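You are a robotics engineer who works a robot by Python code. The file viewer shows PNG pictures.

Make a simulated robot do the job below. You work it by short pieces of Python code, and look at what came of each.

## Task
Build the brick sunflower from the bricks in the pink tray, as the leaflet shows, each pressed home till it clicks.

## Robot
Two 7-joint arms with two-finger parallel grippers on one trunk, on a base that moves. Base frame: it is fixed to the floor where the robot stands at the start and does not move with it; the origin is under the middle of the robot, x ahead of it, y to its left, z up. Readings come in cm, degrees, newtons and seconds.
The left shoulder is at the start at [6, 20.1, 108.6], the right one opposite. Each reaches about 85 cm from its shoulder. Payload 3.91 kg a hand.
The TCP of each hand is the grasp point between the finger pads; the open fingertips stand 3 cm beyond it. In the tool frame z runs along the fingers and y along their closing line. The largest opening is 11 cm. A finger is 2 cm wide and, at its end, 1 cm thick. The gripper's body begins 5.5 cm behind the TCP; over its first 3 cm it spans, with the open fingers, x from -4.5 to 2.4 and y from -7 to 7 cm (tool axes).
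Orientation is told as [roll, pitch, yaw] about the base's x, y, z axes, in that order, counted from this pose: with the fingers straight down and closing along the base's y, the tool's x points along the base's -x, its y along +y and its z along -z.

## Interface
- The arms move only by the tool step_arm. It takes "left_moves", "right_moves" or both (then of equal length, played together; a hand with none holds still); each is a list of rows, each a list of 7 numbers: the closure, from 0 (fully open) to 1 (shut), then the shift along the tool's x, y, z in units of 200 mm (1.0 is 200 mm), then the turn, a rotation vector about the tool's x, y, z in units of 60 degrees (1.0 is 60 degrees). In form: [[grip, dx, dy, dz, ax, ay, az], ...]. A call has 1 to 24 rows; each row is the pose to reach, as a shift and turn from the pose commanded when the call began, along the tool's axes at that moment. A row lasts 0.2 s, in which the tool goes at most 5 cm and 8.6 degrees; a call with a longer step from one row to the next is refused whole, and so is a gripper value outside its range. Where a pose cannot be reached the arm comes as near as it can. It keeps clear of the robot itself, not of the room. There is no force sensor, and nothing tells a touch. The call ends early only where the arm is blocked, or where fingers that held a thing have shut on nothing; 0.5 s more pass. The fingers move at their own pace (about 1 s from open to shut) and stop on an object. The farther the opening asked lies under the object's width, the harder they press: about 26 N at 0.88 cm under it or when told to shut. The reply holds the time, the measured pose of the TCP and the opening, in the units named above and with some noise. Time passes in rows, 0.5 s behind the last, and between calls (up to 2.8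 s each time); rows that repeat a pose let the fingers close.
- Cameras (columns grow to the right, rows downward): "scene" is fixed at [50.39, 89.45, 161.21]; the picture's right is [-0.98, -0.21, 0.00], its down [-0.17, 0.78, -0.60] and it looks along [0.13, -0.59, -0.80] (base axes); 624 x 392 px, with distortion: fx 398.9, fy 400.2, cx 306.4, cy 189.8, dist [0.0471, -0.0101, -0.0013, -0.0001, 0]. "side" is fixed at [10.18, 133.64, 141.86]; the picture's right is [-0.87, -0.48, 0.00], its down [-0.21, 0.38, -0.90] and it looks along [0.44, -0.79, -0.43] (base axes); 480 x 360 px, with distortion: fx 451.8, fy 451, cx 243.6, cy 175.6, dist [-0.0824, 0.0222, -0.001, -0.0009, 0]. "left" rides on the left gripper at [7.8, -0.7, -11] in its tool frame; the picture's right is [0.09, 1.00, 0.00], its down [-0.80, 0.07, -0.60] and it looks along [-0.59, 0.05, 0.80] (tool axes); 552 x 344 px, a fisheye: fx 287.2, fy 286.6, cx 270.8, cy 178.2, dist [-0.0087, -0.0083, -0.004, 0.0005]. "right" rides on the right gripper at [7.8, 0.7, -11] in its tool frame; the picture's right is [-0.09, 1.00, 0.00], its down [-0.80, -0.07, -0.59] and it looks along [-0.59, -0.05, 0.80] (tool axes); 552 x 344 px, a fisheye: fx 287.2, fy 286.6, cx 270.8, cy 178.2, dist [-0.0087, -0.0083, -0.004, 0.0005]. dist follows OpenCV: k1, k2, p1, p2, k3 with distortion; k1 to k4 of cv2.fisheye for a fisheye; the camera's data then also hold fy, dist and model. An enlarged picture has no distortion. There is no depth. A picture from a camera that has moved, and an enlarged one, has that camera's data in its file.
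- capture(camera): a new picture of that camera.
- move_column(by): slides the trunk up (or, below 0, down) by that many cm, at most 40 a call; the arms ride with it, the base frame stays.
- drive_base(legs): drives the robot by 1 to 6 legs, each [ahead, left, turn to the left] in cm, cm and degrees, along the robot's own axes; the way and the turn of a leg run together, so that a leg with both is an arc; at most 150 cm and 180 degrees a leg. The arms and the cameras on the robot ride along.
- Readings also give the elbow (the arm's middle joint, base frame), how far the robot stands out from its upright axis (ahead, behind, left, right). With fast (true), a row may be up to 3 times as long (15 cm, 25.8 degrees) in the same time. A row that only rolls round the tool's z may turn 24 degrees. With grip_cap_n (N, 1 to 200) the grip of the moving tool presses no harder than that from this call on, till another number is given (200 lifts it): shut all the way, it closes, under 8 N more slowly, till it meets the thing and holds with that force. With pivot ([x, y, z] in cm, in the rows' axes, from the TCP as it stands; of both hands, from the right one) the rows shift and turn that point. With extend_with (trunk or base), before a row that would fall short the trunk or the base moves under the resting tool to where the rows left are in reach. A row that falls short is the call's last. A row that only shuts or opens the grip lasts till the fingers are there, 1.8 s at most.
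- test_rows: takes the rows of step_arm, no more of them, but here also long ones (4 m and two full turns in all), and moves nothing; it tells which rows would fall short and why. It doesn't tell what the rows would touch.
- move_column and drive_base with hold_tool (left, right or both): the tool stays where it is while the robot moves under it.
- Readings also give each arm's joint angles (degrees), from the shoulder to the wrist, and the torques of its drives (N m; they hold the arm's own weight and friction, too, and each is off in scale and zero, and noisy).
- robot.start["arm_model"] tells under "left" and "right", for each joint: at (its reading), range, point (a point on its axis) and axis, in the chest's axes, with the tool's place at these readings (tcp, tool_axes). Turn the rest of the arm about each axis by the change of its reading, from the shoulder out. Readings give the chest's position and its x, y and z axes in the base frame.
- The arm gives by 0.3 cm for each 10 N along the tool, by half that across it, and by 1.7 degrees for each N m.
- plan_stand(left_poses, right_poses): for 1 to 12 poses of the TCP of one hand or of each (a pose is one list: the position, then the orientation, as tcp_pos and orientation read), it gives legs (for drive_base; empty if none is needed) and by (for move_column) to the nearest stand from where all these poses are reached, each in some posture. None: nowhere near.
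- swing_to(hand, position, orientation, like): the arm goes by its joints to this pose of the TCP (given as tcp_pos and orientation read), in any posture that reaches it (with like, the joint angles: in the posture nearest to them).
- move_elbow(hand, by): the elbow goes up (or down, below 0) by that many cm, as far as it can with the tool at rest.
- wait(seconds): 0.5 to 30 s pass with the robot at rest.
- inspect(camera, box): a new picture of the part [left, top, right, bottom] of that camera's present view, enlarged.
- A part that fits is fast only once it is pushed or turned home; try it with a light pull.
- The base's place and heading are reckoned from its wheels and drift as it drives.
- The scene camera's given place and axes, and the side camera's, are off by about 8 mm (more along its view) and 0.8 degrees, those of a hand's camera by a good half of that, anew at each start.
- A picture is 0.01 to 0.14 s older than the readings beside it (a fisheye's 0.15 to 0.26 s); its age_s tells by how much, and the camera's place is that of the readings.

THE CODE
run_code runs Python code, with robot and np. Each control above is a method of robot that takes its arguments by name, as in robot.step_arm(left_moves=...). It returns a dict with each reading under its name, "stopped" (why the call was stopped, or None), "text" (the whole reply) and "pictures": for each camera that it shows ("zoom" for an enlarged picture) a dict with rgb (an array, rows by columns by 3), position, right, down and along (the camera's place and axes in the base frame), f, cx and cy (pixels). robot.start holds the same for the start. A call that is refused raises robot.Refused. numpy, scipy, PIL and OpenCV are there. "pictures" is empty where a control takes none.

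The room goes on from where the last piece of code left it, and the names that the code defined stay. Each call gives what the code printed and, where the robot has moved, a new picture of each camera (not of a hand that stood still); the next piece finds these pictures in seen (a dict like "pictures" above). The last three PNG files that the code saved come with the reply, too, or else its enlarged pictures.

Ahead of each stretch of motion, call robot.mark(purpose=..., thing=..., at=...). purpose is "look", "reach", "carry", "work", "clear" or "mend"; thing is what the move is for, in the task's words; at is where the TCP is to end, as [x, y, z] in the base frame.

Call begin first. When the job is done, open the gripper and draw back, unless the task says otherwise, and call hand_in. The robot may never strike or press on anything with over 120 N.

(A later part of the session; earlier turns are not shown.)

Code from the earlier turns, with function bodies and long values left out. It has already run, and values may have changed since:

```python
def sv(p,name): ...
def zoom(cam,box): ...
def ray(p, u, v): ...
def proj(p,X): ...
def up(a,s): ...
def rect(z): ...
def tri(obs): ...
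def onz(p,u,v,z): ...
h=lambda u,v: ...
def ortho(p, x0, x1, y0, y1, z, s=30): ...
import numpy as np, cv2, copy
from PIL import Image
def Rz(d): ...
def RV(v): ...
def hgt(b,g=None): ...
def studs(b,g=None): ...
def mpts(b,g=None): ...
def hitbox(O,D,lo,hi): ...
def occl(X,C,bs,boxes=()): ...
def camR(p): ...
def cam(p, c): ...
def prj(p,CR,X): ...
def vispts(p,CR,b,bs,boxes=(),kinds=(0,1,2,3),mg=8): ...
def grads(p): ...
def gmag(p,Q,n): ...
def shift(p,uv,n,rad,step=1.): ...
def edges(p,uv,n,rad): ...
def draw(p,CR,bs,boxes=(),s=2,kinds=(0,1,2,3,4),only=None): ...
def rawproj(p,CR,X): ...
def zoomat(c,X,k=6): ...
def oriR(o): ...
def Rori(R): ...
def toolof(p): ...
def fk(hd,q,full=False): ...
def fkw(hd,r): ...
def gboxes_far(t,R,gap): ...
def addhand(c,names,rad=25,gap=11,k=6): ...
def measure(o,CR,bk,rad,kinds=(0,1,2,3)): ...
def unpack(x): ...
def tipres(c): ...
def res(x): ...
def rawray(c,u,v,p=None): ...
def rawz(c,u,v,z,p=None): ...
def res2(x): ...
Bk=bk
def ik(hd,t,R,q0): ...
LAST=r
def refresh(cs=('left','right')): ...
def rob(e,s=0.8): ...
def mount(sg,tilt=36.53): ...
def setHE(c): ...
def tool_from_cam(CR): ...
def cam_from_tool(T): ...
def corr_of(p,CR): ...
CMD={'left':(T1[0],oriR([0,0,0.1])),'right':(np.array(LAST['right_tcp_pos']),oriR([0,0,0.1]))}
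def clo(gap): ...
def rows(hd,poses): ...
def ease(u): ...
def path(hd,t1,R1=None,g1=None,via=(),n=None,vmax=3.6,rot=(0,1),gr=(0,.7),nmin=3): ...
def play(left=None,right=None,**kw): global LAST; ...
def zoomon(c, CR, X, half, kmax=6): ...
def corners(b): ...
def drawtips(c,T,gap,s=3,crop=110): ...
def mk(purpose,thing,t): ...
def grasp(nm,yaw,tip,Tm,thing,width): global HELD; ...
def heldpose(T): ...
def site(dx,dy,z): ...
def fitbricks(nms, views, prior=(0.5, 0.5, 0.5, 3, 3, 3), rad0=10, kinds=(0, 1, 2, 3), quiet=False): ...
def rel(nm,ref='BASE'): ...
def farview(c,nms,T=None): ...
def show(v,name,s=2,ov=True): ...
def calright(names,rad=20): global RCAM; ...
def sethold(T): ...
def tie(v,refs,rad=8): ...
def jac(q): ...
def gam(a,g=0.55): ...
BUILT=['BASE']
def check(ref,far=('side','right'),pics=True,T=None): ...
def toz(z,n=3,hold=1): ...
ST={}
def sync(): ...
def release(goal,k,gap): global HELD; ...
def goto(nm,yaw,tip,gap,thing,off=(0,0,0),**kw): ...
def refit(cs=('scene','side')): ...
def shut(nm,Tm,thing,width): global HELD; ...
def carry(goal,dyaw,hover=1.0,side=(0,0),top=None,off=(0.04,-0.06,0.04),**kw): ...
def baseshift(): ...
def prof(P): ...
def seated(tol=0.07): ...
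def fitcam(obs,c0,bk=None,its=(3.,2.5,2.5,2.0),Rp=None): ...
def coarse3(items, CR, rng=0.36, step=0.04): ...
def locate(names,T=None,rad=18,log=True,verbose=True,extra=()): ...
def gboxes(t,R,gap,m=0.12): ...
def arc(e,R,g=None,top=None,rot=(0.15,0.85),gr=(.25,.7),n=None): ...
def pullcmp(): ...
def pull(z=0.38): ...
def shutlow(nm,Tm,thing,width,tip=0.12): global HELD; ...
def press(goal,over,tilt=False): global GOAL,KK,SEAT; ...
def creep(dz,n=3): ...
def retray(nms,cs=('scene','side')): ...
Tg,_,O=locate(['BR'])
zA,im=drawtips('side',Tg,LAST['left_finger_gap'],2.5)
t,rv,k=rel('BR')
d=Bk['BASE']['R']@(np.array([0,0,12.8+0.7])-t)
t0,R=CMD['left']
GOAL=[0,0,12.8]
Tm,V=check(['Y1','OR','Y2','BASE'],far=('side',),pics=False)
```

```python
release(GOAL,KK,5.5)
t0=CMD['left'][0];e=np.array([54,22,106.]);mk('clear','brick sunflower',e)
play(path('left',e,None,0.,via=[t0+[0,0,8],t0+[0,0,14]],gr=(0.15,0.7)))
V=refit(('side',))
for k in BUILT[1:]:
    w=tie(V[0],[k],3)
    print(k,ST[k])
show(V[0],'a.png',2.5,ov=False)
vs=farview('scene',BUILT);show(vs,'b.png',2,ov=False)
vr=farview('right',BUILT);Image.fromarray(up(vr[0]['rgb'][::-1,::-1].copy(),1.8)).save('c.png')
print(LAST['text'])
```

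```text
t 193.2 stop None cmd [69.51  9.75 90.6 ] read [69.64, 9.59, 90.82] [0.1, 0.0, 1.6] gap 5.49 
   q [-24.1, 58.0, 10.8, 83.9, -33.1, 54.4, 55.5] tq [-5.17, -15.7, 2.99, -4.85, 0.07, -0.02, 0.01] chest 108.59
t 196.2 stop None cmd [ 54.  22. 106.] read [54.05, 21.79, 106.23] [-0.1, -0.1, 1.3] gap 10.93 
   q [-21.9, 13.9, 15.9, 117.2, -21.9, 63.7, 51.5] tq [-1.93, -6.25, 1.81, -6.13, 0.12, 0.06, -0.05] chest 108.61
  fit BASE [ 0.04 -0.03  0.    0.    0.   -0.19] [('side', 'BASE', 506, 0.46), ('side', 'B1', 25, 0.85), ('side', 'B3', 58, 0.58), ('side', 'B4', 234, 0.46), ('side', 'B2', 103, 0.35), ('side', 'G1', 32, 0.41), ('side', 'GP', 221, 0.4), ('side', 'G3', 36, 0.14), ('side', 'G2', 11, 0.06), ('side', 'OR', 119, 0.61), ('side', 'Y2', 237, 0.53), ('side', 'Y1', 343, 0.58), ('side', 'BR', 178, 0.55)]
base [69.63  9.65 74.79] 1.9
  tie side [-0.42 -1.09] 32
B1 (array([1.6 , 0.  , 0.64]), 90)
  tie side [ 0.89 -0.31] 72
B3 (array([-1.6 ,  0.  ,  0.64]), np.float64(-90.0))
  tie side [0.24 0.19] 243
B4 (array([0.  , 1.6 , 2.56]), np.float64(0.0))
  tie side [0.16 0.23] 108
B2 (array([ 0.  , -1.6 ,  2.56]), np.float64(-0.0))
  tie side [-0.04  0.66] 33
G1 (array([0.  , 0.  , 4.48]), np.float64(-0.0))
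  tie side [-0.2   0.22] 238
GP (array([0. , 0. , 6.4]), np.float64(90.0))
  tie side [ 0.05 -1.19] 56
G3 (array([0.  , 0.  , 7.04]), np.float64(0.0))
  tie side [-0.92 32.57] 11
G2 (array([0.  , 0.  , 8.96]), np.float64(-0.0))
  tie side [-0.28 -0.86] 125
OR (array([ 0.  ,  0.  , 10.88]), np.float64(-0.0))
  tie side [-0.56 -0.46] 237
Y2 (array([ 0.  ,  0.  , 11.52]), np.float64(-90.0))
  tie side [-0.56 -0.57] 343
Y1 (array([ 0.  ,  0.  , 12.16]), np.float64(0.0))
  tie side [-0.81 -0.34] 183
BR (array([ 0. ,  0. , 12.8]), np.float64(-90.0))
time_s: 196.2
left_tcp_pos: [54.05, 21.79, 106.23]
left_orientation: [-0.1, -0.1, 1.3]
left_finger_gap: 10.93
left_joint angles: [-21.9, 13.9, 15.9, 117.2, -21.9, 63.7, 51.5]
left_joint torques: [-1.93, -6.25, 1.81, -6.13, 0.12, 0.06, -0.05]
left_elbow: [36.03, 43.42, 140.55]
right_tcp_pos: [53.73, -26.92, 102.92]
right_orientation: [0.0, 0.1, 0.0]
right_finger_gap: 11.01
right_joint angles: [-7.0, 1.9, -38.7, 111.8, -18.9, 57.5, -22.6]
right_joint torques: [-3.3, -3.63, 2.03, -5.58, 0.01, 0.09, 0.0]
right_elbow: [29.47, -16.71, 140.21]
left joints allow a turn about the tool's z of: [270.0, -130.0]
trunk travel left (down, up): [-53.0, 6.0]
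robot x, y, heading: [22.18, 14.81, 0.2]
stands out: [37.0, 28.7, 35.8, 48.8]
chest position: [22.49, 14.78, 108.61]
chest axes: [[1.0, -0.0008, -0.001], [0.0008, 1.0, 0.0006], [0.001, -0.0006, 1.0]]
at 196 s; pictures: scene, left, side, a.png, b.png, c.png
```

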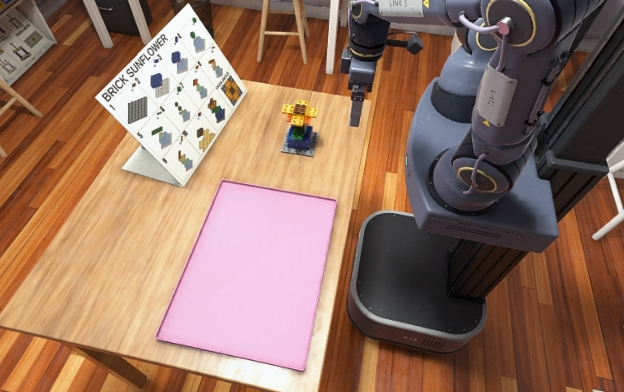

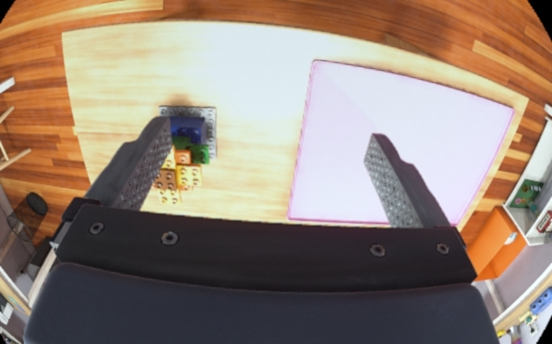

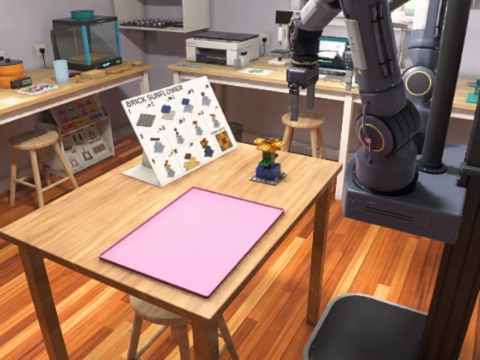

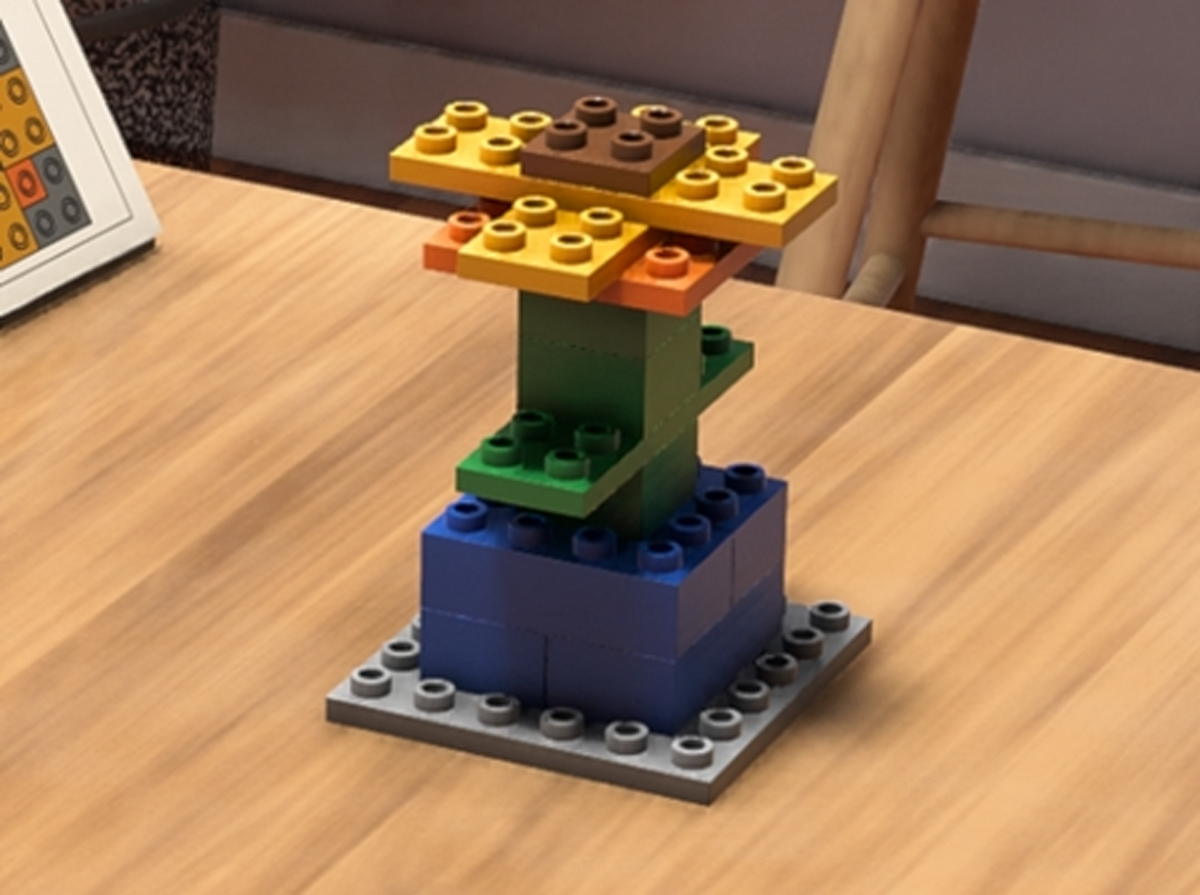

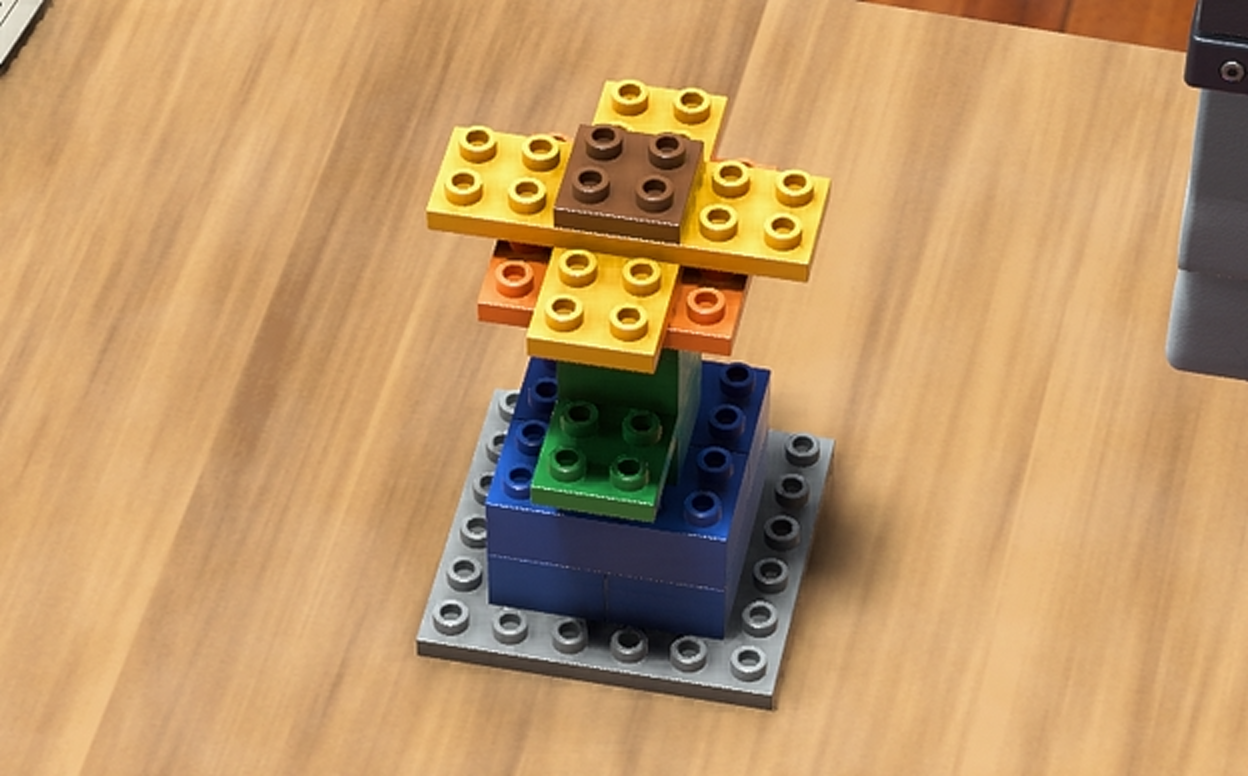

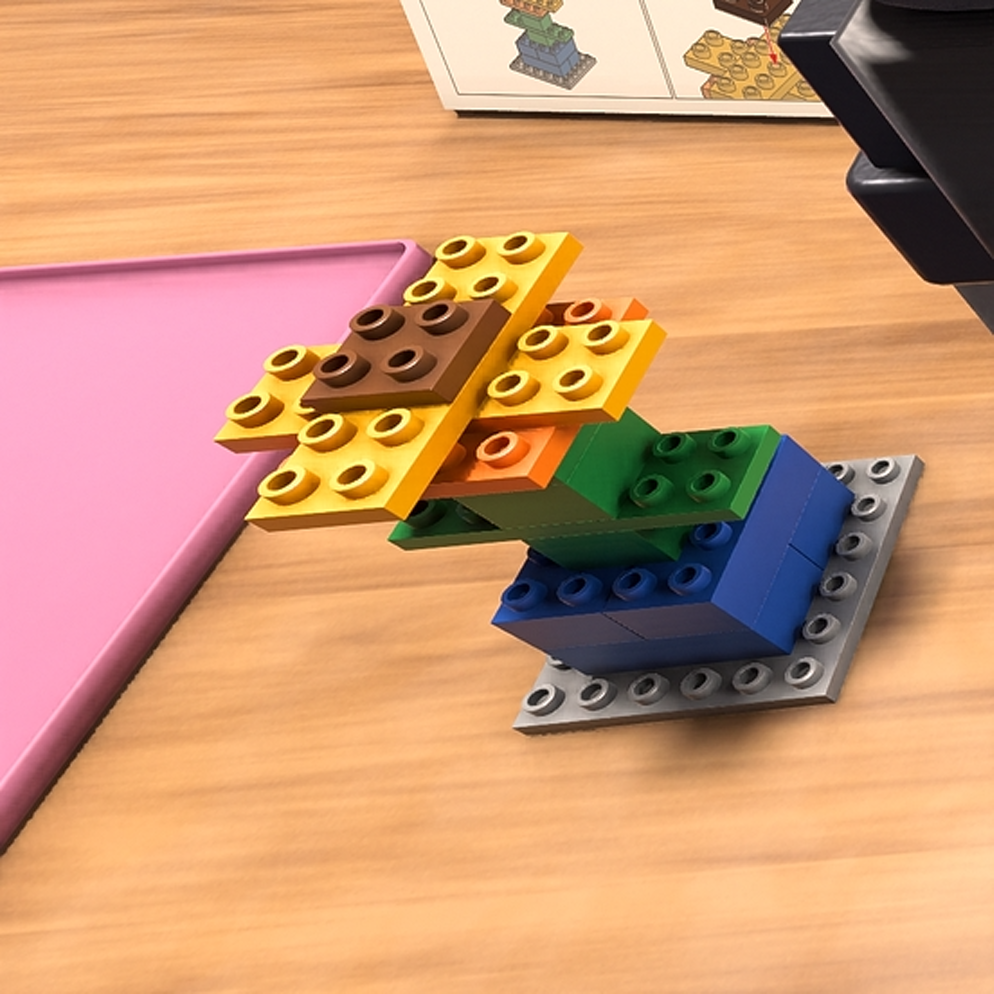

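Request:
hand_in()

```text
Handed in.
```

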